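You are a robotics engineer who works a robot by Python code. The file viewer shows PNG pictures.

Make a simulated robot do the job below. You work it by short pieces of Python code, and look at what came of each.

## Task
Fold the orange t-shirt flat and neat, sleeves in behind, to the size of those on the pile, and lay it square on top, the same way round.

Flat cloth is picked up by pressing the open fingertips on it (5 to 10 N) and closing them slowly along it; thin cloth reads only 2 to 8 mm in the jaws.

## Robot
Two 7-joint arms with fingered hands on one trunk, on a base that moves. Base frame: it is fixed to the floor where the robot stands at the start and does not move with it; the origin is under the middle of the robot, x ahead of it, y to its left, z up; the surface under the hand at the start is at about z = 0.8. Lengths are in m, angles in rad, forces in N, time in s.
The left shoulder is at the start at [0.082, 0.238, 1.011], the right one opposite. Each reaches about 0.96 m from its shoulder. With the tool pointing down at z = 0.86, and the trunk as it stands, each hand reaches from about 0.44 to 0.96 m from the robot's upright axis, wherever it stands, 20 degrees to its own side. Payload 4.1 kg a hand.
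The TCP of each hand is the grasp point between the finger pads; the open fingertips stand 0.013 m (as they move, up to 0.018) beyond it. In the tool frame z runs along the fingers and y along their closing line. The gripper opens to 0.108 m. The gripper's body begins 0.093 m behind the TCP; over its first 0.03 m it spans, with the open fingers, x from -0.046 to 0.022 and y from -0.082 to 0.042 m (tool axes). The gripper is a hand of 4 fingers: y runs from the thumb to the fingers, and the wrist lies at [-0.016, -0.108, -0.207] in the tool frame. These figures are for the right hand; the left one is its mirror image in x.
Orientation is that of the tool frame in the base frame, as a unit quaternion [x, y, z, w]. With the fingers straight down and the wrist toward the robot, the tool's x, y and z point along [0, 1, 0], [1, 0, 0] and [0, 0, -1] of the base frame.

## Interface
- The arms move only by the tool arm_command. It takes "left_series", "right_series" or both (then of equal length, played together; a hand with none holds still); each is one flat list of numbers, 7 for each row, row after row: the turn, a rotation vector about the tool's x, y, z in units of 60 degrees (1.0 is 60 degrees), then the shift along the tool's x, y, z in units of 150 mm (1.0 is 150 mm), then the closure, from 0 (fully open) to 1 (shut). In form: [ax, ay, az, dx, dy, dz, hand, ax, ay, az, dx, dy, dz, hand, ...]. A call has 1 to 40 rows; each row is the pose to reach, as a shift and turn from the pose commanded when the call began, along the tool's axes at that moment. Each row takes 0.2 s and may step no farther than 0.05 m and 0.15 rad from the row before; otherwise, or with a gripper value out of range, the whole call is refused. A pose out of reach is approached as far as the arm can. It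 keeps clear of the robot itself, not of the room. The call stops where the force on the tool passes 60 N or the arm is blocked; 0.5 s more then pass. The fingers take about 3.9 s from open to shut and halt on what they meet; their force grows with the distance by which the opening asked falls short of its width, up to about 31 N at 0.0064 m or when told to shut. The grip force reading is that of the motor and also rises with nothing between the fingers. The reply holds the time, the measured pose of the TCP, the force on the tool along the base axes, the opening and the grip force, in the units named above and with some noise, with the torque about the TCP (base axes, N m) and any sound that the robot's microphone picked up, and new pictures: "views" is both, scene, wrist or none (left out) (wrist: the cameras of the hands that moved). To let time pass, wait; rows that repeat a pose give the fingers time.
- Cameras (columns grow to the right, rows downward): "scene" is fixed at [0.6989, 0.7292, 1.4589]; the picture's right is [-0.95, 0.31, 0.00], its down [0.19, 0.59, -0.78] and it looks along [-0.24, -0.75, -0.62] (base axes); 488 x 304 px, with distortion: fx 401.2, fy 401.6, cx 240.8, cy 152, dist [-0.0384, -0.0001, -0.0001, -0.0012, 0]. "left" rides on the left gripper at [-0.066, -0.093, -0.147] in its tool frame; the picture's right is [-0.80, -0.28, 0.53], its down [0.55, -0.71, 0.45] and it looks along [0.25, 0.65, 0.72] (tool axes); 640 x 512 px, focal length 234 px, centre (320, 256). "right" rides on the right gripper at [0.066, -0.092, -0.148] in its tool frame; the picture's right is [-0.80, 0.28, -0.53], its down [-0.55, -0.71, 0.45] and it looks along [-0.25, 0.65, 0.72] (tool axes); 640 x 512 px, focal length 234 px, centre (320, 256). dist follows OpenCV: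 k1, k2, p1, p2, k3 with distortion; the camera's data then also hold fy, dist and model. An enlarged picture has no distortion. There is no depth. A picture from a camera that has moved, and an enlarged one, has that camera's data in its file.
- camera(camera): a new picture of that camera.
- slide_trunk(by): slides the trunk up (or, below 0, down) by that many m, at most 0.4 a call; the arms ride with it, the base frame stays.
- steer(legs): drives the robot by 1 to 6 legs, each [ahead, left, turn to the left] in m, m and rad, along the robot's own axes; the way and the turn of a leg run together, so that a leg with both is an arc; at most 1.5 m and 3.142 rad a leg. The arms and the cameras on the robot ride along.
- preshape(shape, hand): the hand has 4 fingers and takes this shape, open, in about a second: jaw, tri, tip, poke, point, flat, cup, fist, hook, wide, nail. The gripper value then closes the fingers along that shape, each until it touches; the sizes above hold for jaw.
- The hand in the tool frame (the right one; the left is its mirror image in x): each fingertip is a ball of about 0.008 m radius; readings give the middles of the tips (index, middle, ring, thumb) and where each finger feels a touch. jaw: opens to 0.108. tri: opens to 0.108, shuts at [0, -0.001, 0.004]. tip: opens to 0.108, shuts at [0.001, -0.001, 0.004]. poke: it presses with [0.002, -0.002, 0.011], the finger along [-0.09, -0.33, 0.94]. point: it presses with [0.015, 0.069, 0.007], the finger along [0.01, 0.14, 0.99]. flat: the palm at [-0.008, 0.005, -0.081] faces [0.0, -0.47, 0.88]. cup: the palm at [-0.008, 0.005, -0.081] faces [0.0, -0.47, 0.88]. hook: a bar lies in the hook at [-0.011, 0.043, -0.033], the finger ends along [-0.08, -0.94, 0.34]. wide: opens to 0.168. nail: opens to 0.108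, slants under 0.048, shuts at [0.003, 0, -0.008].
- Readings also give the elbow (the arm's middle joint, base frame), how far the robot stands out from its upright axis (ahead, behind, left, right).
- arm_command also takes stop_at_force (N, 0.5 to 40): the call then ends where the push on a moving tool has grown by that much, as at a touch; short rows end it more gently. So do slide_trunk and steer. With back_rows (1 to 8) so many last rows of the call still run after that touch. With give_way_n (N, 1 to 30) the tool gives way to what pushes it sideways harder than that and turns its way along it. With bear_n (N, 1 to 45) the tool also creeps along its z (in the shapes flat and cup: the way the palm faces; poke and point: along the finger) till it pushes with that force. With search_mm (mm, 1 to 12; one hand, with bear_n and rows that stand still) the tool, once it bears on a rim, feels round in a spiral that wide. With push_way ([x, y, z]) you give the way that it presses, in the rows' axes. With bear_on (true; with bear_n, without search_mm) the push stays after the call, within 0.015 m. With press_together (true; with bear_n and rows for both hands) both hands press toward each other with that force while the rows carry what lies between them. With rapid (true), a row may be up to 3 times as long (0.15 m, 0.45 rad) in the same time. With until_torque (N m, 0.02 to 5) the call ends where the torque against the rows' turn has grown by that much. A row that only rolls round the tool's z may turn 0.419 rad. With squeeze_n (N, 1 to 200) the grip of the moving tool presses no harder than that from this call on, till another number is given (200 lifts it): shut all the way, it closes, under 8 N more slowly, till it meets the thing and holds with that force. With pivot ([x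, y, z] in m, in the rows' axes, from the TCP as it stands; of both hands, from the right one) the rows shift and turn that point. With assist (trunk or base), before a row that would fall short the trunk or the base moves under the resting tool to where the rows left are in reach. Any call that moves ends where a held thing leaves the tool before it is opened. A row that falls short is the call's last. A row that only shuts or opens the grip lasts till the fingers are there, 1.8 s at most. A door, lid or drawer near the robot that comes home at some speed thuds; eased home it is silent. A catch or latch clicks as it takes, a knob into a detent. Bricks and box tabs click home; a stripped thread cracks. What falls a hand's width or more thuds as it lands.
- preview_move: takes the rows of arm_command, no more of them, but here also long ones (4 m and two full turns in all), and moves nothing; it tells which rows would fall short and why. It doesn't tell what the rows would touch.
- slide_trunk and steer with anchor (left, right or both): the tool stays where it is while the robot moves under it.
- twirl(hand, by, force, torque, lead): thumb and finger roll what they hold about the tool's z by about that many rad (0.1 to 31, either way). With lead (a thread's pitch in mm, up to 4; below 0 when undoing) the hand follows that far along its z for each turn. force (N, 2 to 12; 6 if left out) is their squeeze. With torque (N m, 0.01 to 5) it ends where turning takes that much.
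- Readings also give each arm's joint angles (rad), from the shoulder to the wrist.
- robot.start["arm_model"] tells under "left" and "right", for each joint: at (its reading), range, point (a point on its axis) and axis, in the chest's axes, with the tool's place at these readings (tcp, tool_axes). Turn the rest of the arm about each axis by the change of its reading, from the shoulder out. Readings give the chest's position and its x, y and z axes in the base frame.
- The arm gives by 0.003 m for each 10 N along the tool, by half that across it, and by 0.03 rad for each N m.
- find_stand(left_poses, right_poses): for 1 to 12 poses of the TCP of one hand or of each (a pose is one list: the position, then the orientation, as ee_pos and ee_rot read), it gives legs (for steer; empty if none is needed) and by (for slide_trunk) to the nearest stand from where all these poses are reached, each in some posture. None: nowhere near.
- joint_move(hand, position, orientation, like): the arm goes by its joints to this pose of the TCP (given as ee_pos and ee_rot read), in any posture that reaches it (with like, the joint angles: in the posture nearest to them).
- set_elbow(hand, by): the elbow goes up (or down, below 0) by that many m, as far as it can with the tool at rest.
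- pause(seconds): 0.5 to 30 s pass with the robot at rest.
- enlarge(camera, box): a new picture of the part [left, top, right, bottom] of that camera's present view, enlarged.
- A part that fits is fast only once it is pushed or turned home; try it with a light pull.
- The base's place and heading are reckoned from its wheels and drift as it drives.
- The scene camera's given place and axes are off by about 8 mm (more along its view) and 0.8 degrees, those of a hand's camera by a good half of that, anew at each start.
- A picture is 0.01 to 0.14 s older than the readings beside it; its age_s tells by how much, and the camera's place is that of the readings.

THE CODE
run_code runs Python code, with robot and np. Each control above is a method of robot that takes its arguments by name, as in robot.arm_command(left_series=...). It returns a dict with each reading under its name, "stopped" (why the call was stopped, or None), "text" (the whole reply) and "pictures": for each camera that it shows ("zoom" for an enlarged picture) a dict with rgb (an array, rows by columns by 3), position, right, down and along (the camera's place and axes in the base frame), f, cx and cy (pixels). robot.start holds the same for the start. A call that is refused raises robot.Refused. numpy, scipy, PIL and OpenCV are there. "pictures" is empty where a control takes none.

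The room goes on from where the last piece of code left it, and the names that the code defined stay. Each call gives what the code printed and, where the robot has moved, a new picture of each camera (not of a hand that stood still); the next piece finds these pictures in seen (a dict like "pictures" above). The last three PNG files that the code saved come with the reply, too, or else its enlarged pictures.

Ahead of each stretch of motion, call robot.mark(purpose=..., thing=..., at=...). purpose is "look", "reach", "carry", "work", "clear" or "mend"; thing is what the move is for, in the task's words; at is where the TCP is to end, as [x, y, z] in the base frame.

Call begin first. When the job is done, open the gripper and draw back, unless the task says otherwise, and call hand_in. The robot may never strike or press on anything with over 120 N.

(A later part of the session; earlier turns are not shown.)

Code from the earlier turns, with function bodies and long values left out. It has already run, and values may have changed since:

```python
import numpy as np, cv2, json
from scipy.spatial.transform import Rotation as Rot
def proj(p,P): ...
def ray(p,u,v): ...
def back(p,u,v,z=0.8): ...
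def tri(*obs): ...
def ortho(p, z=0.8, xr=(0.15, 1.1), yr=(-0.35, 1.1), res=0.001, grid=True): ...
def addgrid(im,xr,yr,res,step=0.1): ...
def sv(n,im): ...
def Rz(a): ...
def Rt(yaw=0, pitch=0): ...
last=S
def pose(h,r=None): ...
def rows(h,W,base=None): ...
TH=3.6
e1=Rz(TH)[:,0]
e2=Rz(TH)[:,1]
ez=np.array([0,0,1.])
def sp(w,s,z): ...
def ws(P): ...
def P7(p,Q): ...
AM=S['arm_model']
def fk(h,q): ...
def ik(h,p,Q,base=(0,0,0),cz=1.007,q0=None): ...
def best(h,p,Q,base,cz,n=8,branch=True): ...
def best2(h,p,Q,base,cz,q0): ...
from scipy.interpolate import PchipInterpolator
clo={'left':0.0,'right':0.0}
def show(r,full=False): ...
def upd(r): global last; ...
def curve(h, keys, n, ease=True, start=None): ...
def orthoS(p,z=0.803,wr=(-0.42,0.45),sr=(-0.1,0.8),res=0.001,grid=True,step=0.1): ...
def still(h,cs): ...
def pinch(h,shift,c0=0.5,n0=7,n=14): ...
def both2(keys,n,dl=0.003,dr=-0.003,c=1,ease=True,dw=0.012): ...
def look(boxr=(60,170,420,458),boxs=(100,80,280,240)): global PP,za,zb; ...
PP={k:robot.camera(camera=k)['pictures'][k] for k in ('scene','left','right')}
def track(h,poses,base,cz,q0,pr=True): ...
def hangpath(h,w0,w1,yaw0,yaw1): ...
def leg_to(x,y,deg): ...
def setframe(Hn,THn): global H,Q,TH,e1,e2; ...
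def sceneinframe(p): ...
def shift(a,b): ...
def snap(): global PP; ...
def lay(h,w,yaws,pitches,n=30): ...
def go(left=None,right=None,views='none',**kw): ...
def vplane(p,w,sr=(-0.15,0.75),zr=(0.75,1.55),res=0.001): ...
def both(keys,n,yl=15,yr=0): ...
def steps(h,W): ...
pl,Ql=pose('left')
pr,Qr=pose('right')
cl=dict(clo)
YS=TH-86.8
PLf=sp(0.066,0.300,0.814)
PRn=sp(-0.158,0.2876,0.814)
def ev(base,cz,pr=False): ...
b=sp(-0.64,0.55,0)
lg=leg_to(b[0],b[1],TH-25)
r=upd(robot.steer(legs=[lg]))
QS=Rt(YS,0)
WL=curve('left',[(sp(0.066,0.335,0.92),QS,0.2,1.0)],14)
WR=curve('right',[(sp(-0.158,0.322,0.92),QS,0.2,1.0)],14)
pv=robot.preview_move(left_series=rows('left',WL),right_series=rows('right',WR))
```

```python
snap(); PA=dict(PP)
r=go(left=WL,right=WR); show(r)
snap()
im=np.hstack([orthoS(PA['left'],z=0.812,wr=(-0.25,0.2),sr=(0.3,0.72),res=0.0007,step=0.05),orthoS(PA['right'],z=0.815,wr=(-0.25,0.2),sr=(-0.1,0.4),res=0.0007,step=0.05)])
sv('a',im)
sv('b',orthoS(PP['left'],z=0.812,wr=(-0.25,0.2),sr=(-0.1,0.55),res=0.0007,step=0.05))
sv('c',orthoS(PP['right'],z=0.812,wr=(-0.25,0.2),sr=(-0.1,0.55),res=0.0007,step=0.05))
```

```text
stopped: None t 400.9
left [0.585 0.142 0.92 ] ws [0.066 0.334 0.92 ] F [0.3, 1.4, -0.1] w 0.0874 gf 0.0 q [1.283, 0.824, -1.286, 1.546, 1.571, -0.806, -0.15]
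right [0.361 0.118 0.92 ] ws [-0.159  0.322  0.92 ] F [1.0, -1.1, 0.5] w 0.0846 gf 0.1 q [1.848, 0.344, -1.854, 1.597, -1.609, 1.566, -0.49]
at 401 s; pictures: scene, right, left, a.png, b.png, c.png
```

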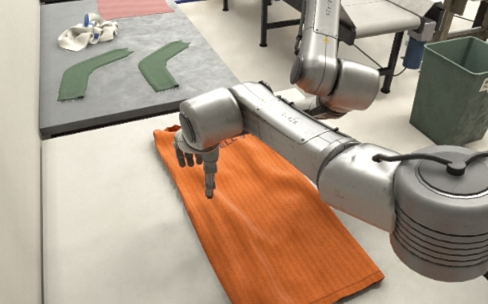

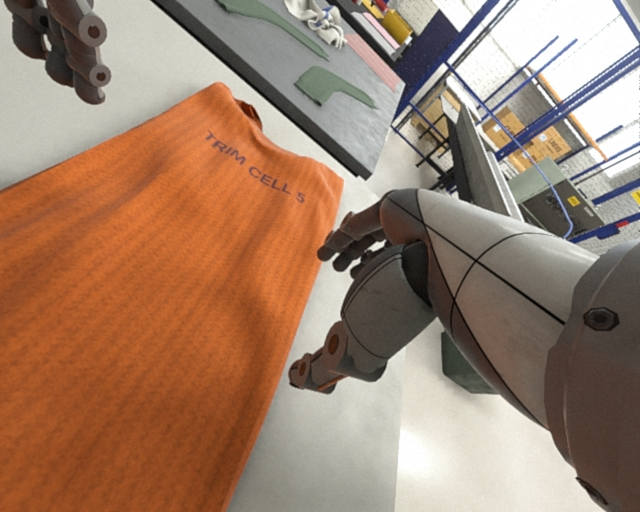

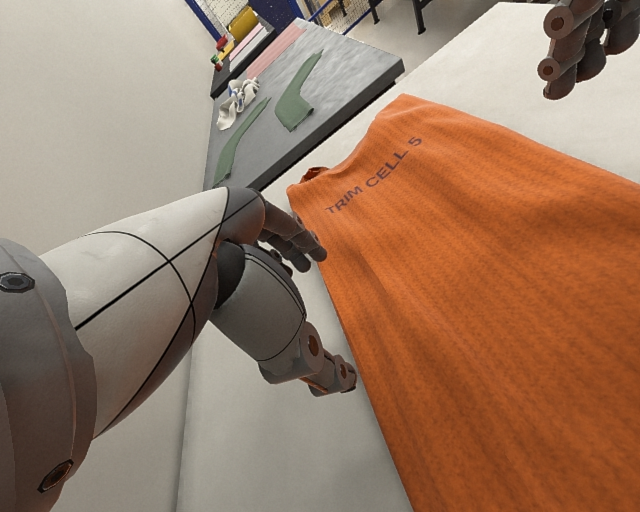

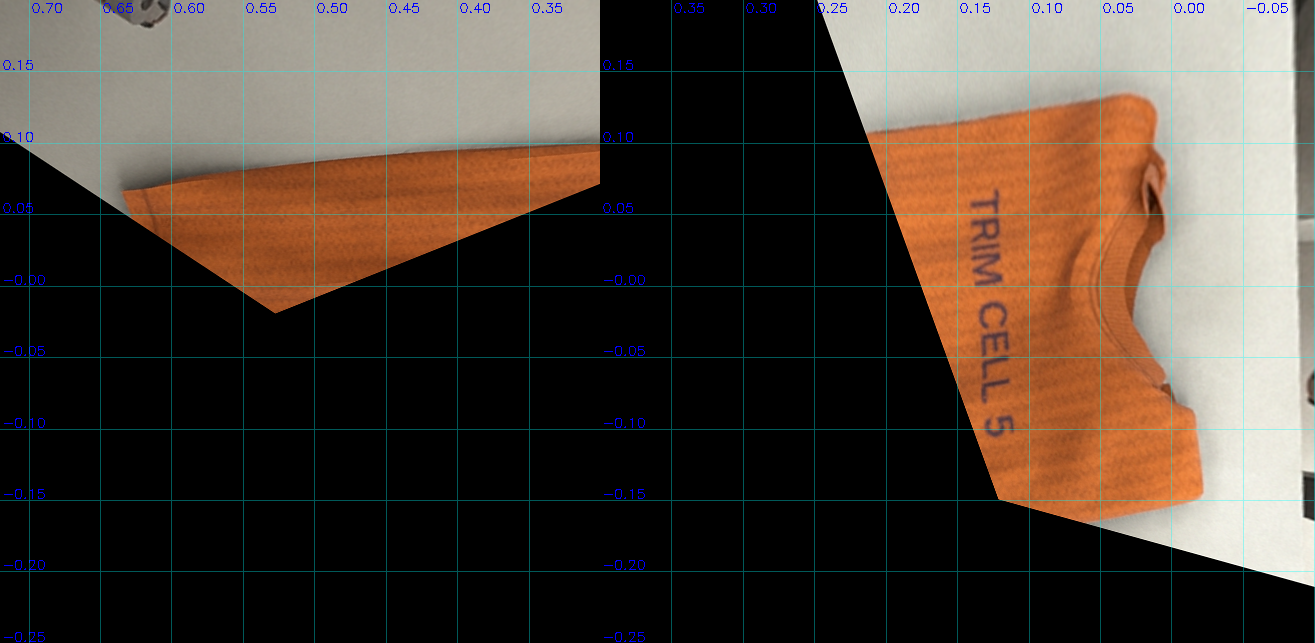

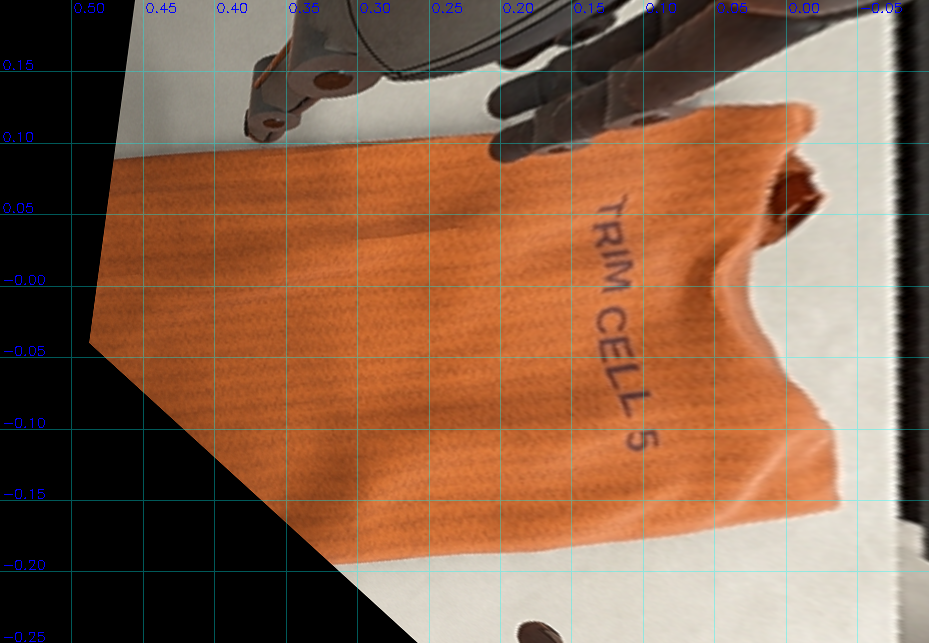

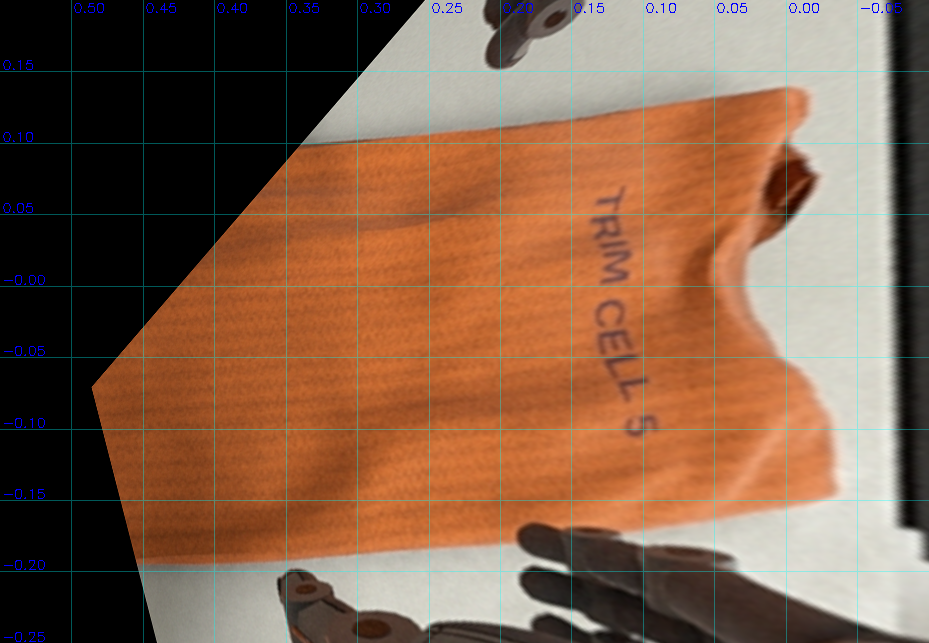

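```python
YS=TH-86.0; QS=Rt(YS,0)
PLf=sp(0.070,0.308,0.814); PRn=sp(-0.155,0.2923,0.814)
WL=curve('left',[(PLf+ez*0.04+e2*0.004,QS,0.22,0.65),(PLf+ez*0.009,QS,0.22,1.0)],7)
WR=curve('right',[(PRn+ez*0.04+e2*0.004,QS,0.22,0.65),(PRn+ez*0.009,QS,0.22,1.0)],7)
r=go(left=WL,right=WR); show(r)
r=go(left=pinch('left',np.zeros(3),c0=0.22,n0=6,n=18),right=pinch('right',np.zeros(3),c0=0.22,n0=6,n=18),bear_n=7); show(r)
zl=robot.enlarge(camera='left',box=[220,180,520,420])['pictures']['zoom']; sv('a',zl['rgb'])
zr_=robot.enlarge(camera='right',box=[120,180,420,420])['pictures']['zoom']; sv('b',zr_['rgb'])
```

```text
stopped: None t 402.8
left [0.592 0.117 0.823] ws [0.071 0.308 0.823] F [-0.6, -0.1, 0.5] w 0.0848 gf 0.0 q [1.19, 0.667, -1.33, 1.349, 1.524, -0.707, -0.234]
right [0.367 0.089 0.822] ws [-0.155  0.292  0.822] F [0.2, -0.9, 1.9] w 0.0832 gf 0.1 q [1.691, 0.3, -1.948, 1.51, -1.747, 1.457, -0.489]
stopped: None t 413.9
left [0.592 0.116 0.815] ws [0.071 0.308 0.815] F [0.1, 0.3, 8.2] w 0.0064 gf 22.1 q [1.175, 0.651, -1.321, 1.326, 1.522, -0.702, -0.253]
right [0.367 0.089 0.816] ws [-0.155  0.292  0.816] F [0.5, -0.7, 7.2] w 0.0104 gf 21.3 q [1.681, 0.291, -1.953, 1.496, -1.756, 1.452, -0.49]
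at 414 s; pictures: scene, right, left, a.png, b.png
```

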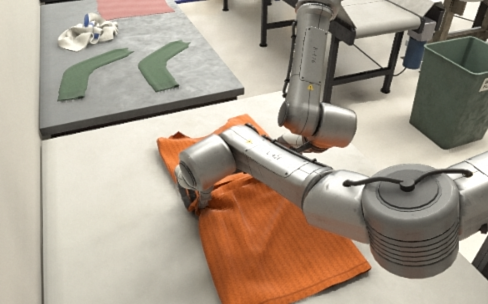

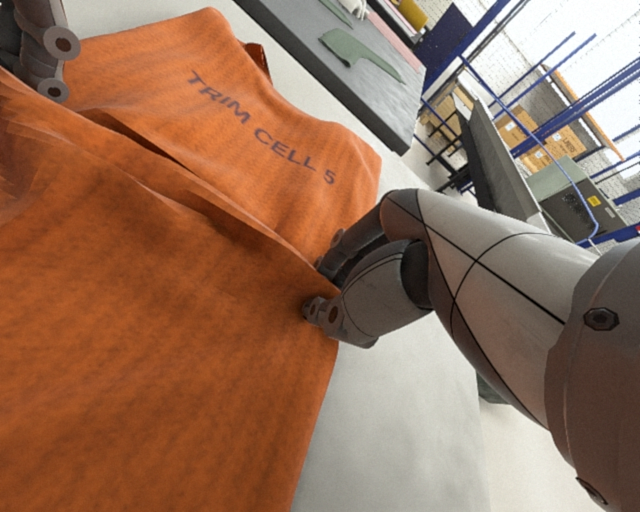

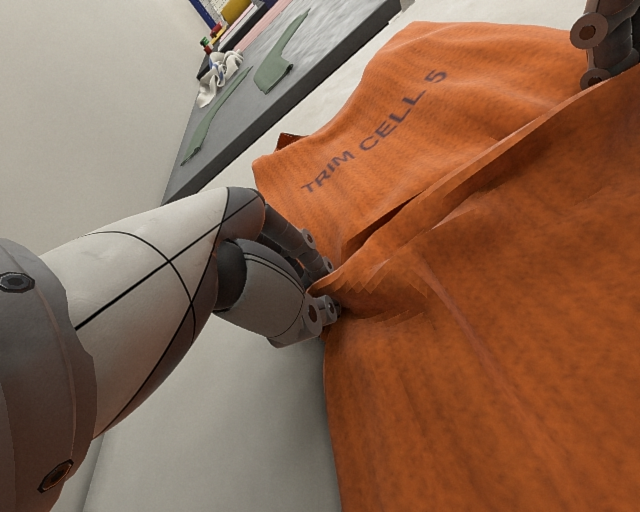

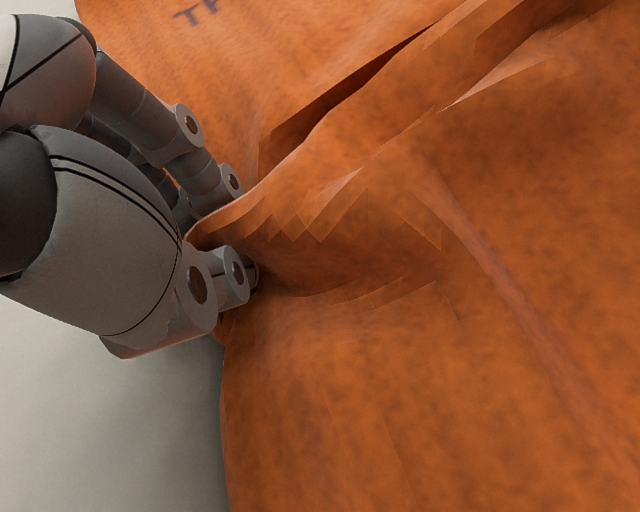

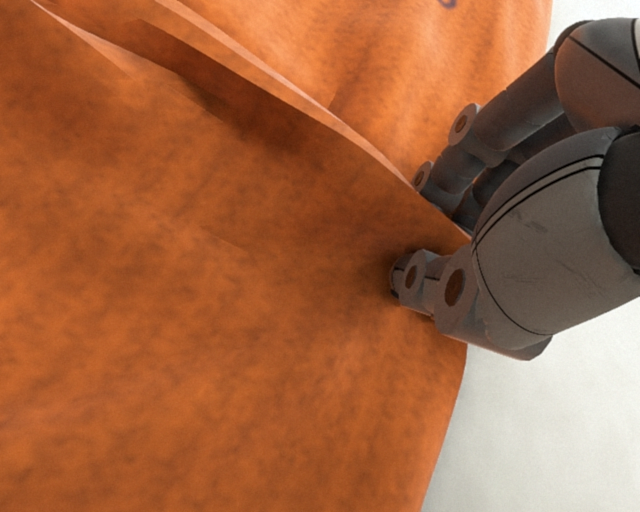

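```python
robot.mark(purpose='carry',thing='folded orange t-shirt, to the pile',at=[float(x) for x in sp(-0.04,0.96,0.89)])
ax=(PLf-PRn)/np.linalg.norm(PLf-PRn)
WL=curve('left',[(PLf+ez*0.09+ax*0.002,QS,1,1.0)],8)
WR=curve('right',[(PRn+ez*0.09-ax*0.002,QS,1,1.0)],8)
r=go(left=WL,right=WR); show(r)
zs=robot.enlarge(camera='scene',box=[120,90,390,304])['pictures']['zoom']; sv('c',cv2.resize(zs['rgb'],None,fx=2,fy=2,interpolation=cv2.INTER_CUBIC))
```

```text
stopped: None t 416.3
left [0.593 0.116 0.9  ] ws [0.072 0.308 0.9  ] F [0.0, 1.1, 0.2] w 0.0062 gf 22.2 q [1.276, 0.735, -1.286, 1.447, 1.546, -0.805, -0.162]
right [0.365 0.088 0.9  ] ws [-0.157  0.291  0.9  ] F [0.0, -0.5, -1.2] w 0.0092 gf 21.8 q [1.806, 0.393, -1.881, 1.602, -1.656, 1.527, -0.531]
at 416 s; pictures: scene, right, left, c.png
```

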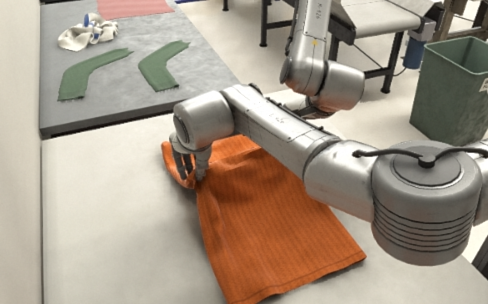

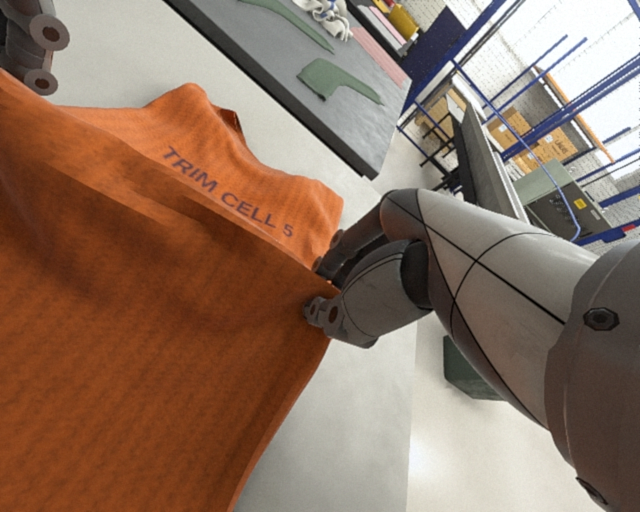

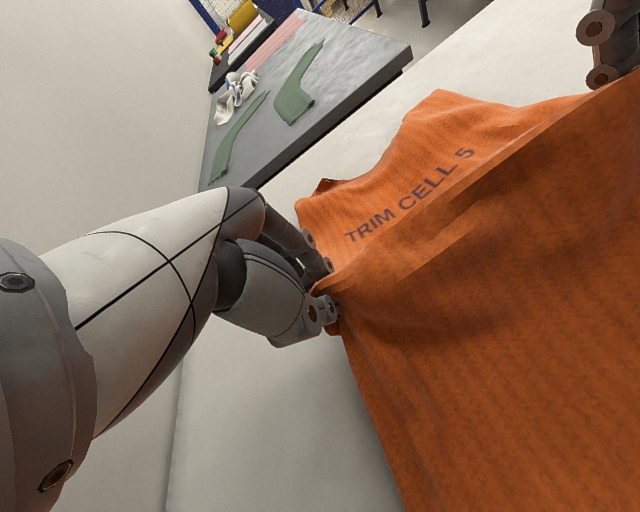

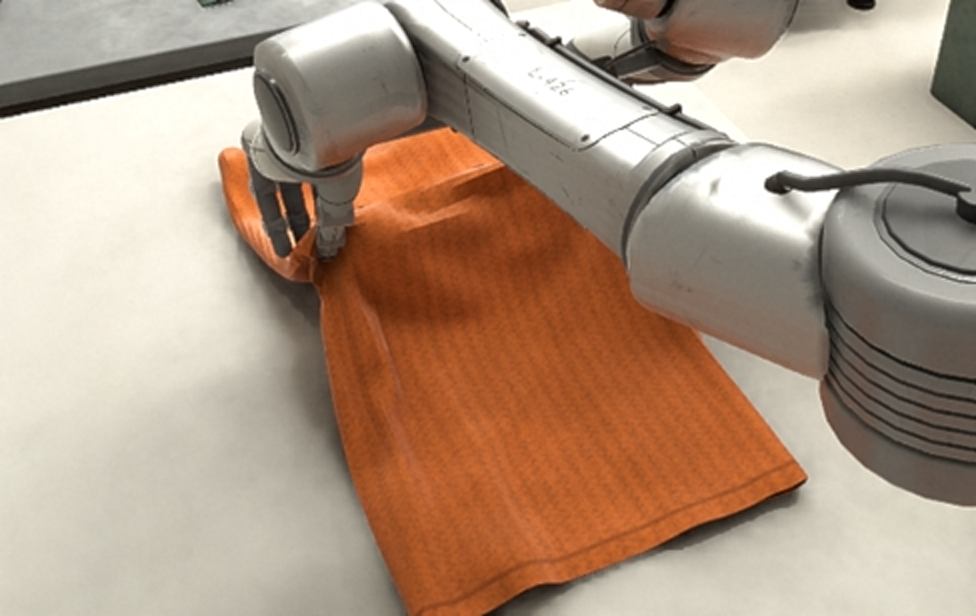

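```python
zs=robot.enlarge(camera='scene',box=[150,130,260,230])['pictures']['zoom']; sv('a',cv2.resize(zs['rgb'],None,fx=2.5,fy=2.5,interpolation=cv2.INTER_CUBIC))
zl=robot.enlarge(camera='left',box=[260,220,460,380])['pictures']['zoom']; sv('b',zl['rgb'])
```

```text
at 420 s; pictures: a.png, b.png
```

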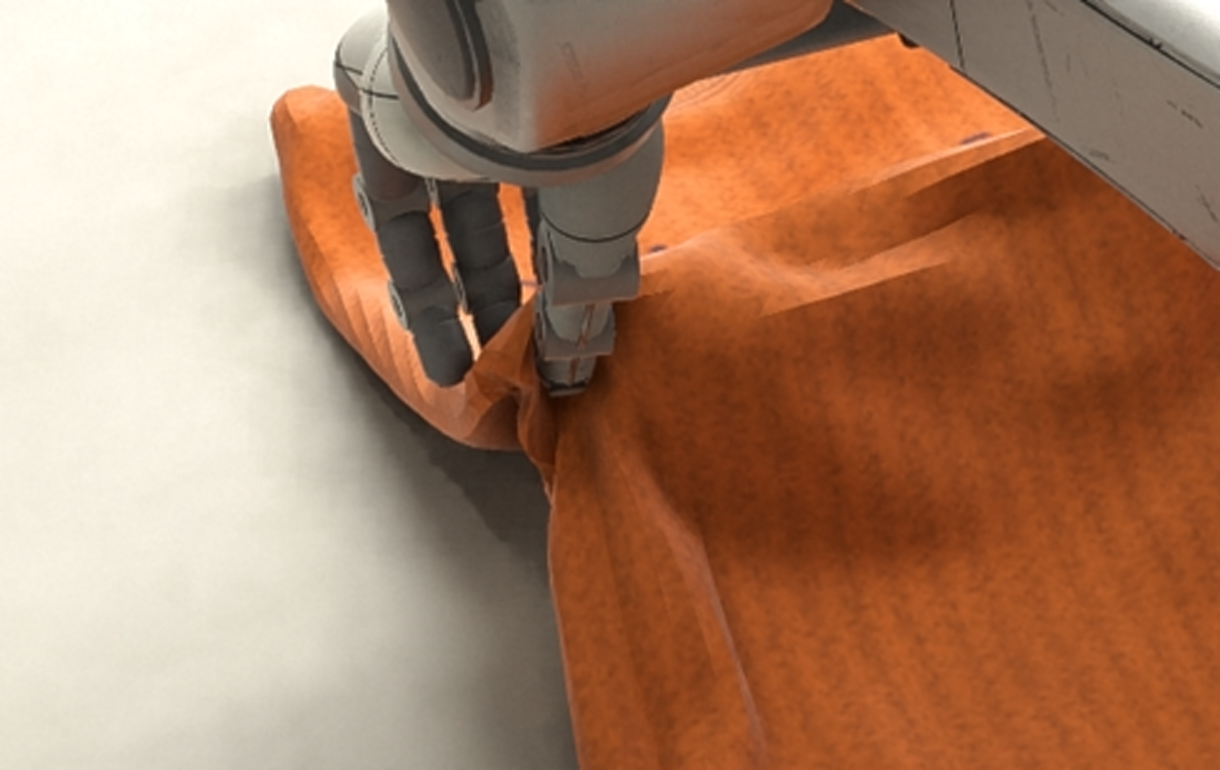

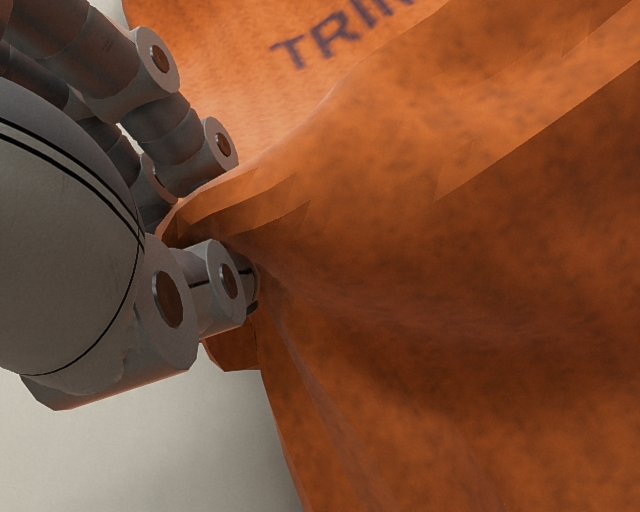

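```python
HALF=np.linalg.norm(pose('left')[0]-pose('right')[0])/2; print(HALF)
def pair(keys,n,ease=True,half=None):
    # keys: (centre, yaw, pitch, frac); rigid two-hand path
    half=half or HALF
    pl,Ql=pose('left');pr,Qr=pose('right')
    d=pl-pr; y0=np.degrees(np.arctan2(-d[0],d[1])); p0=np.degrees(np.arctan2(Ql[:2,2]@Rz(y0)[:2,0],-Ql[2,2])); h0=np.linalg.norm(d)/2
    T=[0]+[k[3] for k in keys]
    P=PchipInterpolator(T,np.array([np.r_[(pl+pr)/2,y0,p0,h0]]+[np.r_[k[0],k[1],k[2],half] for k in keys]))
    u=np.arange(1,n+1)/n
    if ease: u=0.5*u+0.5*(3*u**2-2*u**3)
    A=[];B=[]
    for v in P(np.clip(u,0,1)):
        yv=Rz(v[3])[:,1]; Qq=Rt(v[3],v[4])
        A.append((v[:3]+yv*v[5],Qq,1.0));B.append((v[:3]-yv*v[5],Qq,1.0))
    return A,B
bx,by,bh=last['robot x, y, heading']; bh=np.degrees(bh)
C0=(pose('left')[0]+pose('right')[0])/2
Cend=np.array([bx,by,1.235])+Rz(bh)[:,0]*0.56
print(ws(C0),ws(Cend))
keys=[(np.r_[C0[:2],1.15],YS,0,0.5),(np.r_[0.7*C0[:2]+0.3*Cend[:2],1.225],YS+22,0,0.72),(Cend,bh,0,1.0)]
WL,WR=pair(keys,30); print(steps('left',WL),steps('right',WR))
pv=robot.preview_move(left_series=rows('left',WL),right_series=rows('right',WR)); print(pv['text'][:600])
```

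```text
0.11482520411477612
[-0.043  0.3    0.9  ] [-0.128  0.314  1.235]
(np.float64(0.021), 0.093) (np.float64(0.019), 0.093)
every row is in reach
left fingertips at the last pose, as now bent (base frame): [[0.441, 0.205, 1.231], [0.448, 0.223, 1.23], [0.451, 0.241, 1.234], [0.43, 0.217, 1.233]]
right fingertips at the last pose, as now bent (base frame): [[0.363, 0.01, 1.231], [0.357, -0.008, 1.231], [0.345, -0.023, 1.235], [0.343, 0.009, 1.233]]
at 420 s; pictures: scene
```

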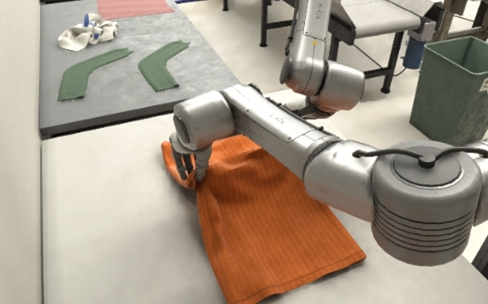

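```python
r=go(left=WL,right=WR); show(r)
snap()
zs=robot.enlarge(camera='scene',box=[200,0,480,224])['pictures']['zoom']; sv('c',cv2.resize(zs['rgb'],None,fx=2.2,fy=2.2,interpolation=cv2.INTER_CUBIC))
```

```text
stopped: None t 427.3
left [0.434 0.217 1.235] ws [-0.081  0.417  1.235] F [1.1, 0.2, 0.4] w 0.005 gf 22.5 q [1.894, 1.147, -1.274, 2.25, 1.459, -1.511, 1.548]
right [0.348 0.005 1.234] ws [-0.178  0.209  1.234] F [0.6, 0.1, 0.1] w 0.0028 gf 22.3 q [2.103, 1.143, -1.527, 1.854, -1.553, 1.335, -1.958]
at 428 s; pictures: scene, right, left, c.png
```

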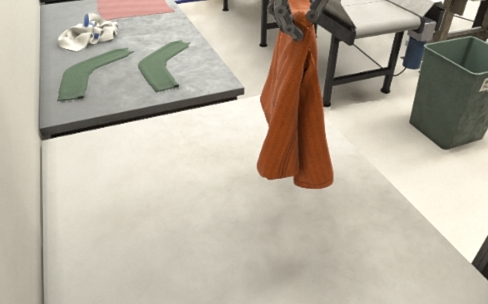

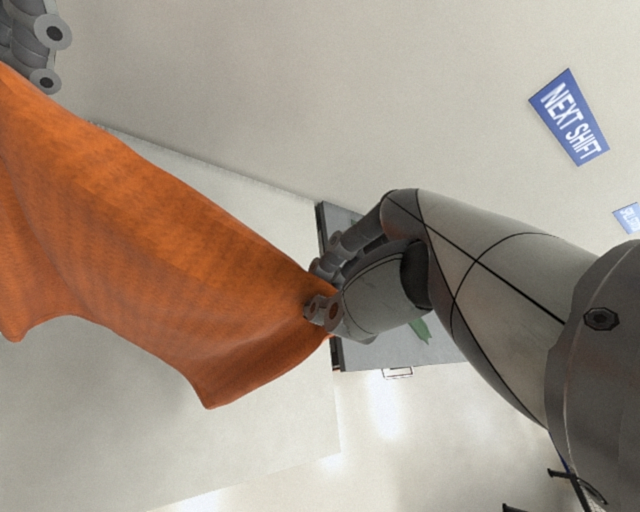

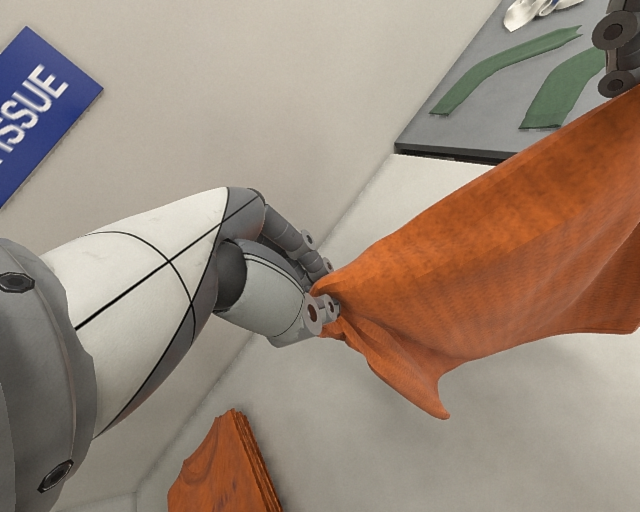

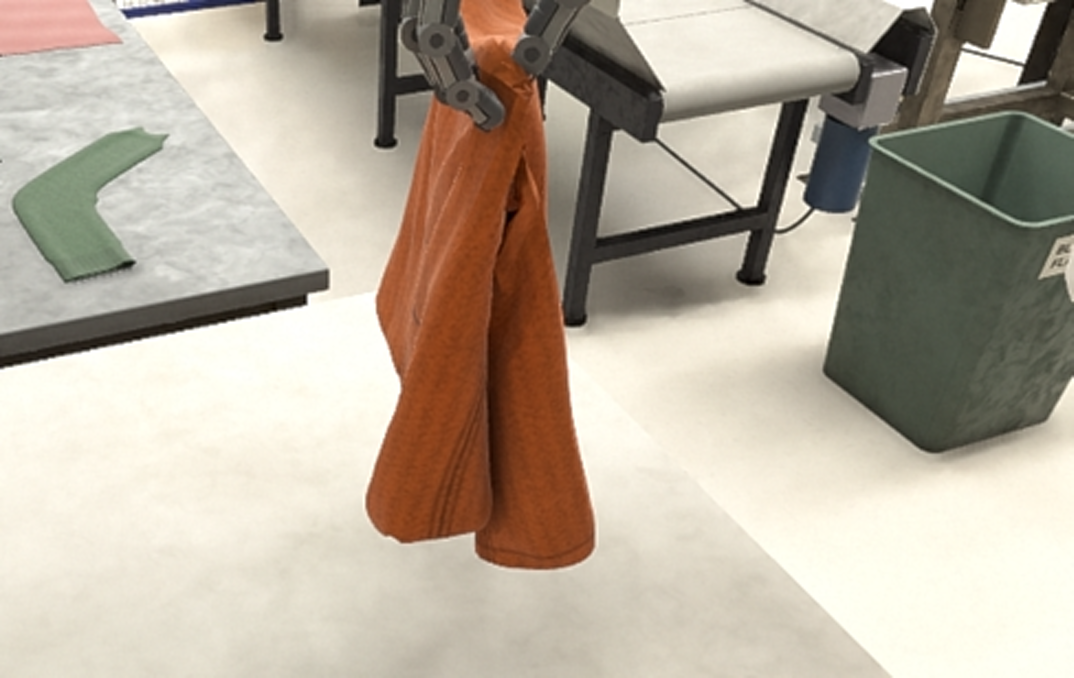

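```python
pl,Ql=pose('left');pr,Qr=pose('right'); Cc=(pl+pr)/2; fw=Rz(bh)[:,0]; lf=Rz(bh)[:,1]
def loc(P): d=np.asarray(P)-Cc; return np.array([d@fw,d@lf,P[2]])
t1=tri((PP['left'],446,416),(PP['right'],14,341)); print(t1)
def orthoL(p,z,ar=(-0.15,0.15),br=(-0.22,0.22),res=0.0005):
    a=np.arange(ar[1],ar[0],-res); b=np.arange(br[1],br[0],-res)
    A,B=np.meshgrid(a,b,indexing='ij')
    X=np.r_[Cc[:2],0]+A[...,None]*fw+B[...,None]*lf+z*ez
    uv=proj(p,X).astype(np.float32)
    return addgrid(cv2.remap(p['rgb'],uv[...,0],uv[...,1],cv2.INTER_CUBIC),ar,br,res,0.05)
sv('a',np.vstack([orthoL(PP['left'],0.935),orthoL(PP['right'],0.935)]))
sv('b',orthoL(PP['scene'],0.935))
zl=robot.enlarge(camera='left',box=[290,270,520,454])['pictures']['zoom']; sv('c',zl['rgb'])
print(loc(PP['scene']['position']),loc(PP['left']['position']))
```

```text
(array([0.353, 0.248, 0.955]), [np.float64(0.00010254631059691877), np.float64(0.0001025463105971372)])
[0.067 0.681 1.459] [-0.091  0.048  1.383]
at 429 s; pictures: a.png, b.png, c.png
```

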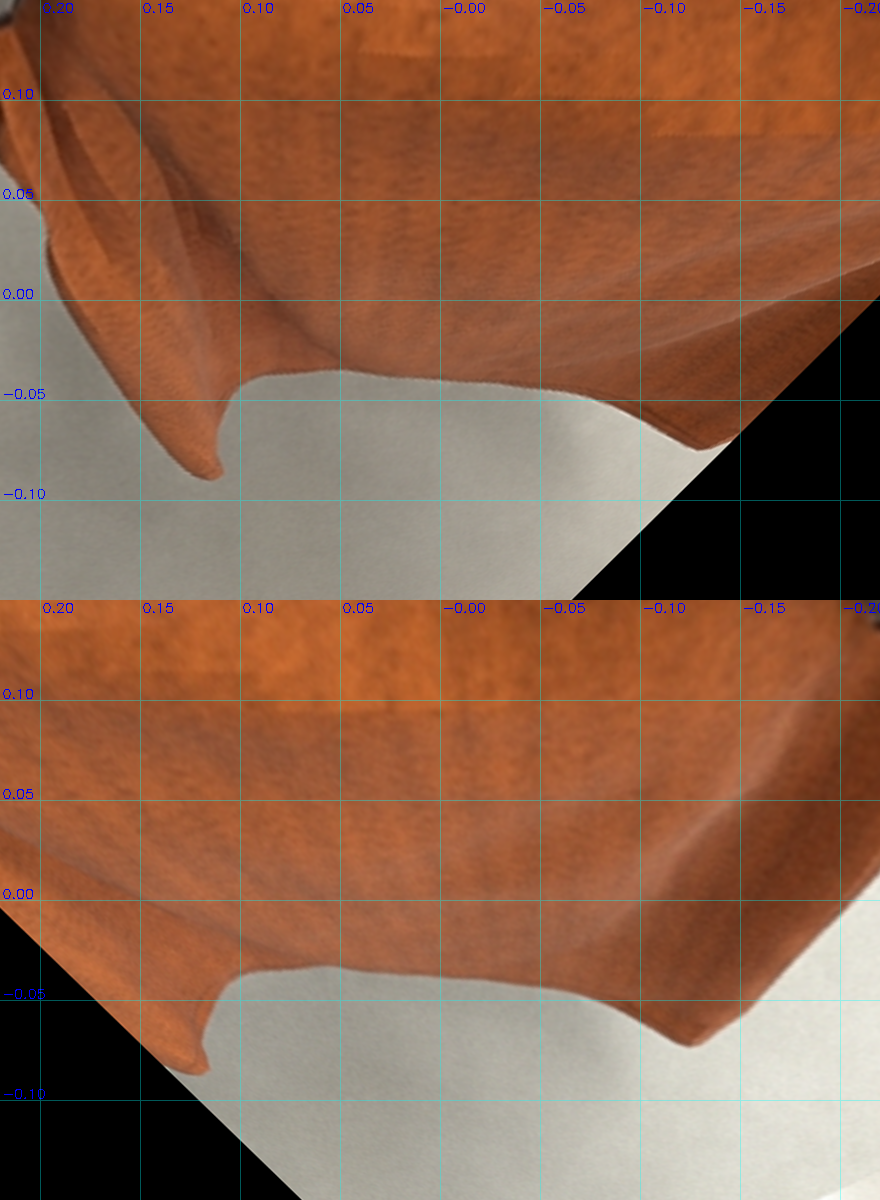

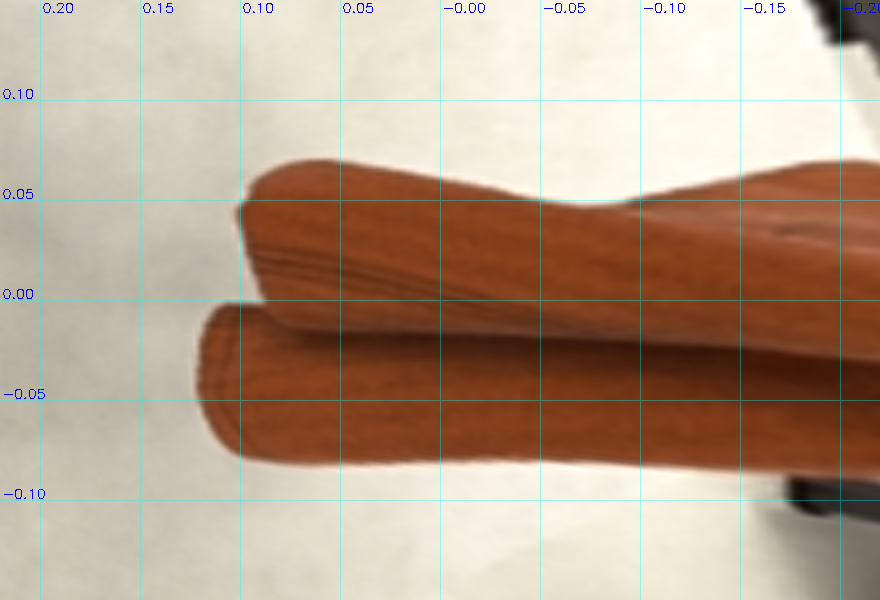

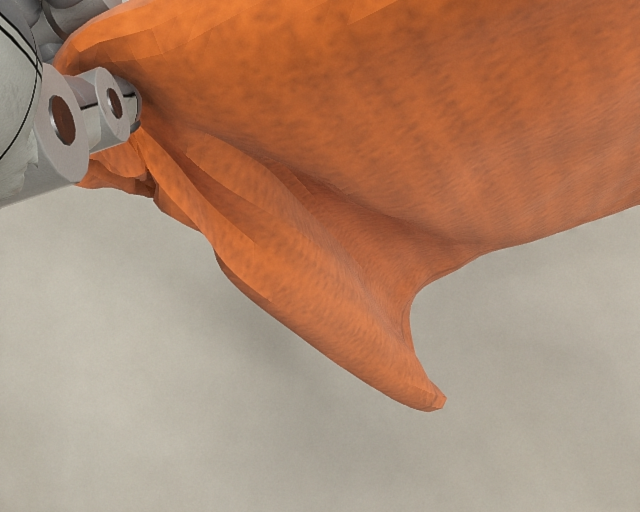

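```python
def Rtr(yaw,pitch,roll):
    return Rz(yaw)@Rot.from_euler('x',roll,degrees=True).as_matrix()@Rt(0,pitch)
Cn=Cc+fw*0.03
WL=curve('left',[(Cn+lf*(HALF-0.003),Rtr(bh,22,18),1,1.0)],7)
WR=curve('right',[(Cn-lf*(HALF-0.003),Rtr(bh,22,-4),1,1.0)],7)
pv=robot.preview_move(left_series=rows('left',WL),right_series=rows('right',WR)); print(pv['text'][:400]); print(steps('left',WL))
PB=dict(PP)
if pv['text'].startswith('every'):
    r=go(left=WL,right=WR); show(r)
    snap(); Cc=(pose('left')[0]+pose('right')[0])/2
    sv('a',np.vstack([orthoL(PP['left'],0.945),orthoL(PP['right'],0.945)]))
    zs=robot.enlarge(camera='scene',box=[180,0,460,224])['pictures']['zoom']; sv('c',cv2.resize(zs['rgb'],None,fx=2.2,fy=2.2,interpolation=cv2.INTER_CUBIC))
```

```text
every row is in reach
left fingertips at the last pose, as now bent (base frame): [[0.468, 0.192, 1.232], [0.472, 0.208, 1.237], [0.475, 0.226, 1.245], [0.457, 0.204, 1.231]]
right fingertips at the last pose, as now bent (base frame): [[0.393, 0.002, 1.234], [0.387, -0.018, 1.236], [0.373, -0.031, 1.238], [0.373, -0.001, 1.231]]
(np.float64(0.005), 0.088)
stopped: None t 431.9
left [0.461 0.204 1.234] ws [-0.056  0.403  1.234] F [-0.4, -0.9, -2.2] w 0.0048 gf 22.3 q [1.925, 1.038, -1.466, 2.365, 0.969, -1.672, 1.557]
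right [ 0.378 -0.003  1.235] ws [-0.149  0.2    1.235] F [-1.3, -1.0, -0.8] w 0.0022 gf 21.9 q [2.157, 1.119, -1.573, 2.047, -1.967, 1.311, -1.691]
at 432 s; pictures: scene, right, left, a.png, c.png
```

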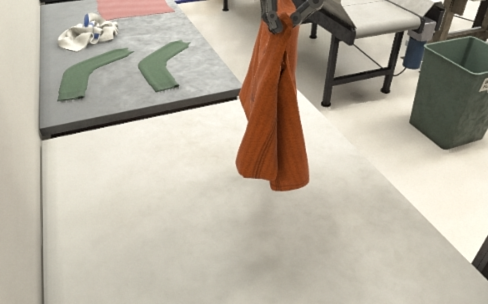

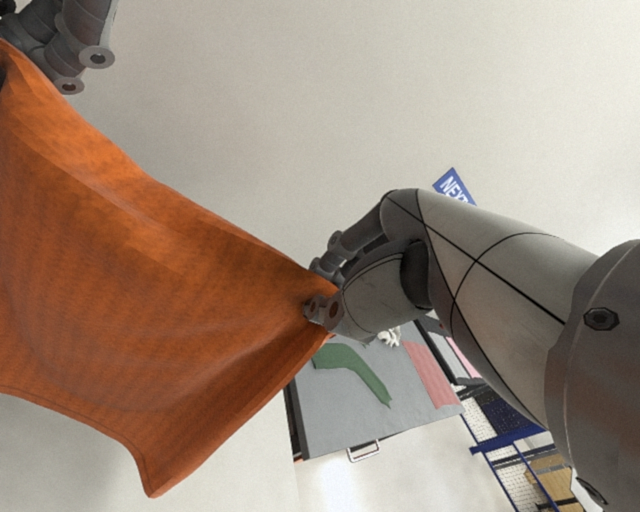

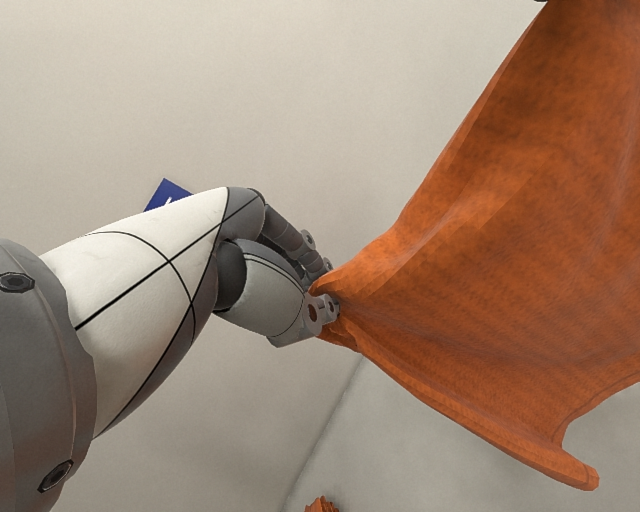

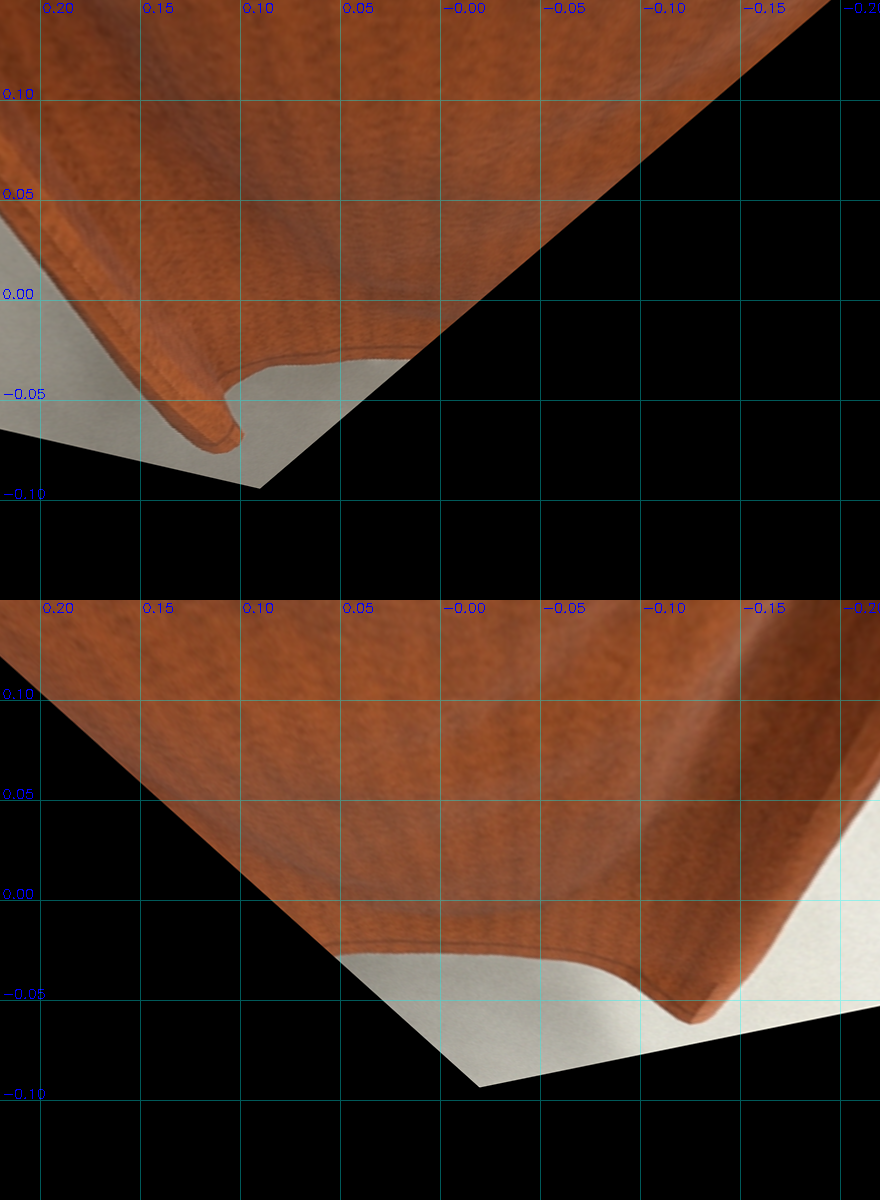

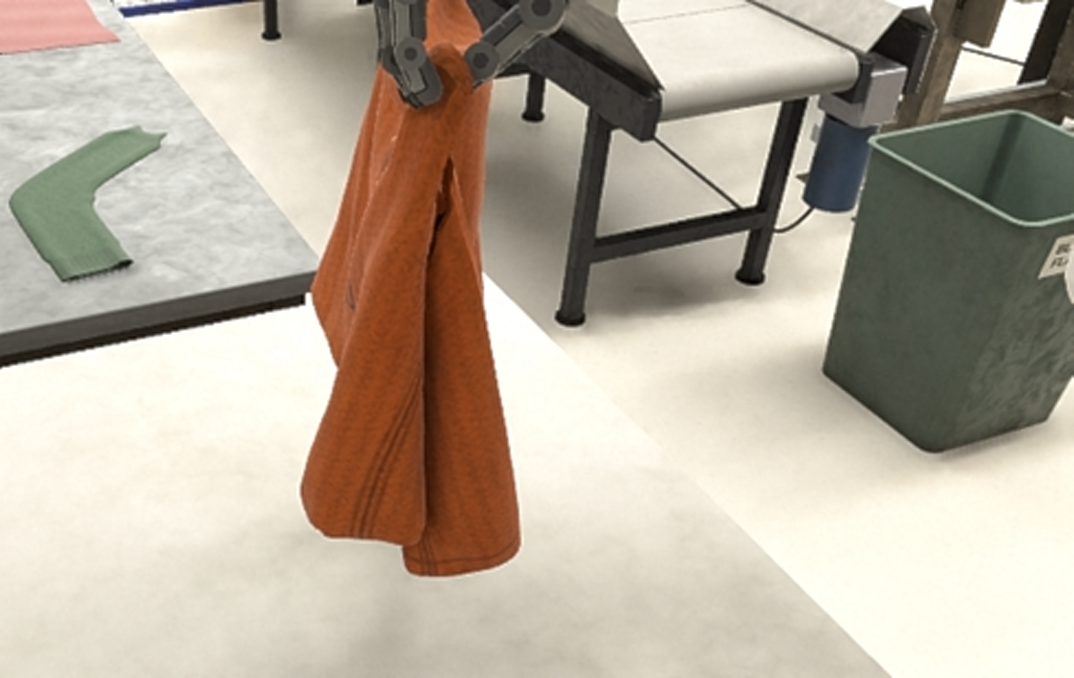

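```python
Cn=np.array([bx,by,1.245])+fw*0.535
WL=curve('left',[(Cn+lf*HALF,Rt(bh,-4),1,1.0)],8)
WR=curve('right',[(Cn-lf*HALF,Rt(bh,-4),1,1.0)],8)
pv=robot.preview_move(left_series=rows('left',WL),right_series=rows('right',WR)); print(pv['text'][:400]); print(steps('left',WL))
# pile corners from the first frame, in table coordinates
def ws0(x,y):
    d=np.array([x-0.541,y+0.187]); c,s=np.cos(np.radians(3.6)),np.sin(np.radians(3.6)); return np.array([d@[c,s],d@[-s,c]])
for n,xy in dict(nearR=(0.41,0.652),nearL=(0.393,0.927),farR=(0.725,0.670),farL=(0.71,0.947)).items(): print(n,ws0(*xy))
sv('a',orthoS(PB['left'],z=0.855,wr=(-0.15,0.42),sr=(0.7,1.25),res=0.0007,step=0.05))
if pv['text'].startswith('every'):
    r=go(left=WL,right=WR); show(r)
    b=sp(-0.69,0.965,0); lg=leg_to(b[0],b[1],TH+0.5); print(lg)
    r=upd(robot.steer(legs=[lg])); show(r); print(r['robot x, y, heading'])
    snap()
    sv('b',orthoS(PP['left'],z=0.855,wr=(-0.45,0.45),sr=(0.6,1.4),res=0.001,step=0.05))
    sv('c',orthoS(PP['right'],z=0.855,wr=(-0.45,0.45),sr=(0.6,1.4),res=0.001,step=0.05))
```

```text
every row is in reach
left fingertips at the last pose, as now bent (base frame): [[0.418, 0.216, 1.241], [0.423, 0.233, 1.242], [0.427, 0.252, 1.245], [0.407, 0.228, 1.245]]
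right fingertips at the last pose, as now bent (base frame): [[0.342, 0.02, 1.239], [0.335, 0.0, 1.239], [0.323, -0.013, 1.243], [0.323, 0.018, 1.243]]
(np.float64(0.009), 0.084)
nearR [-0.078  0.846]
nearL [-0.078  1.121]
farR [0.237 0.844]
farL [0.24  1.121]
stopped: None t 435.0
left [0.411 0.228 1.245] ws [-0.104  0.429  1.245] F [0.1, 0.7, -0.6] w 0.0048 gf 22.1 q [1.937, 1.169, -1.253, 2.251, 1.592, -1.522, 1.525]
right [0.326 0.014 1.245] ws [-0.199  0.22   1.245] F [1.7, -1.0, -0.9] w 0.0022 gf 22.0 q [2.124, 1.148, -1.515, 1.847, -1.464, 1.388, -1.986]
[-0.14011759089121492, 0.40023027085761675, 0.43914030562885464]
stopped: stopped in leg 1: the robot was blocked (the scanner: something stands in an arm's way); the commanded pose is now the measured one t 442.5
left [0.368 0.741 1.245] ws [-0.119  0.943  1.245] F [-1.0, 0.7, 0.5] w 0.0048 gf 22.3 q [1.937, 1.168, -1.253, 2.251, 1.592, -1.522, 1.524]
right [0.359 0.511 1.245] ws [-0.14   0.714  1.245] F [0.2, 1.1, -0.1] w 0.0022 gf 21.6 q [2.122, 1.148, -1.515, 1.845, -1.461, 1.386, -1.986]
[-0.1734, 0.643, -0.042]
at 442 s; pictures: scene, right, left, a.png, b.png, c.png
```

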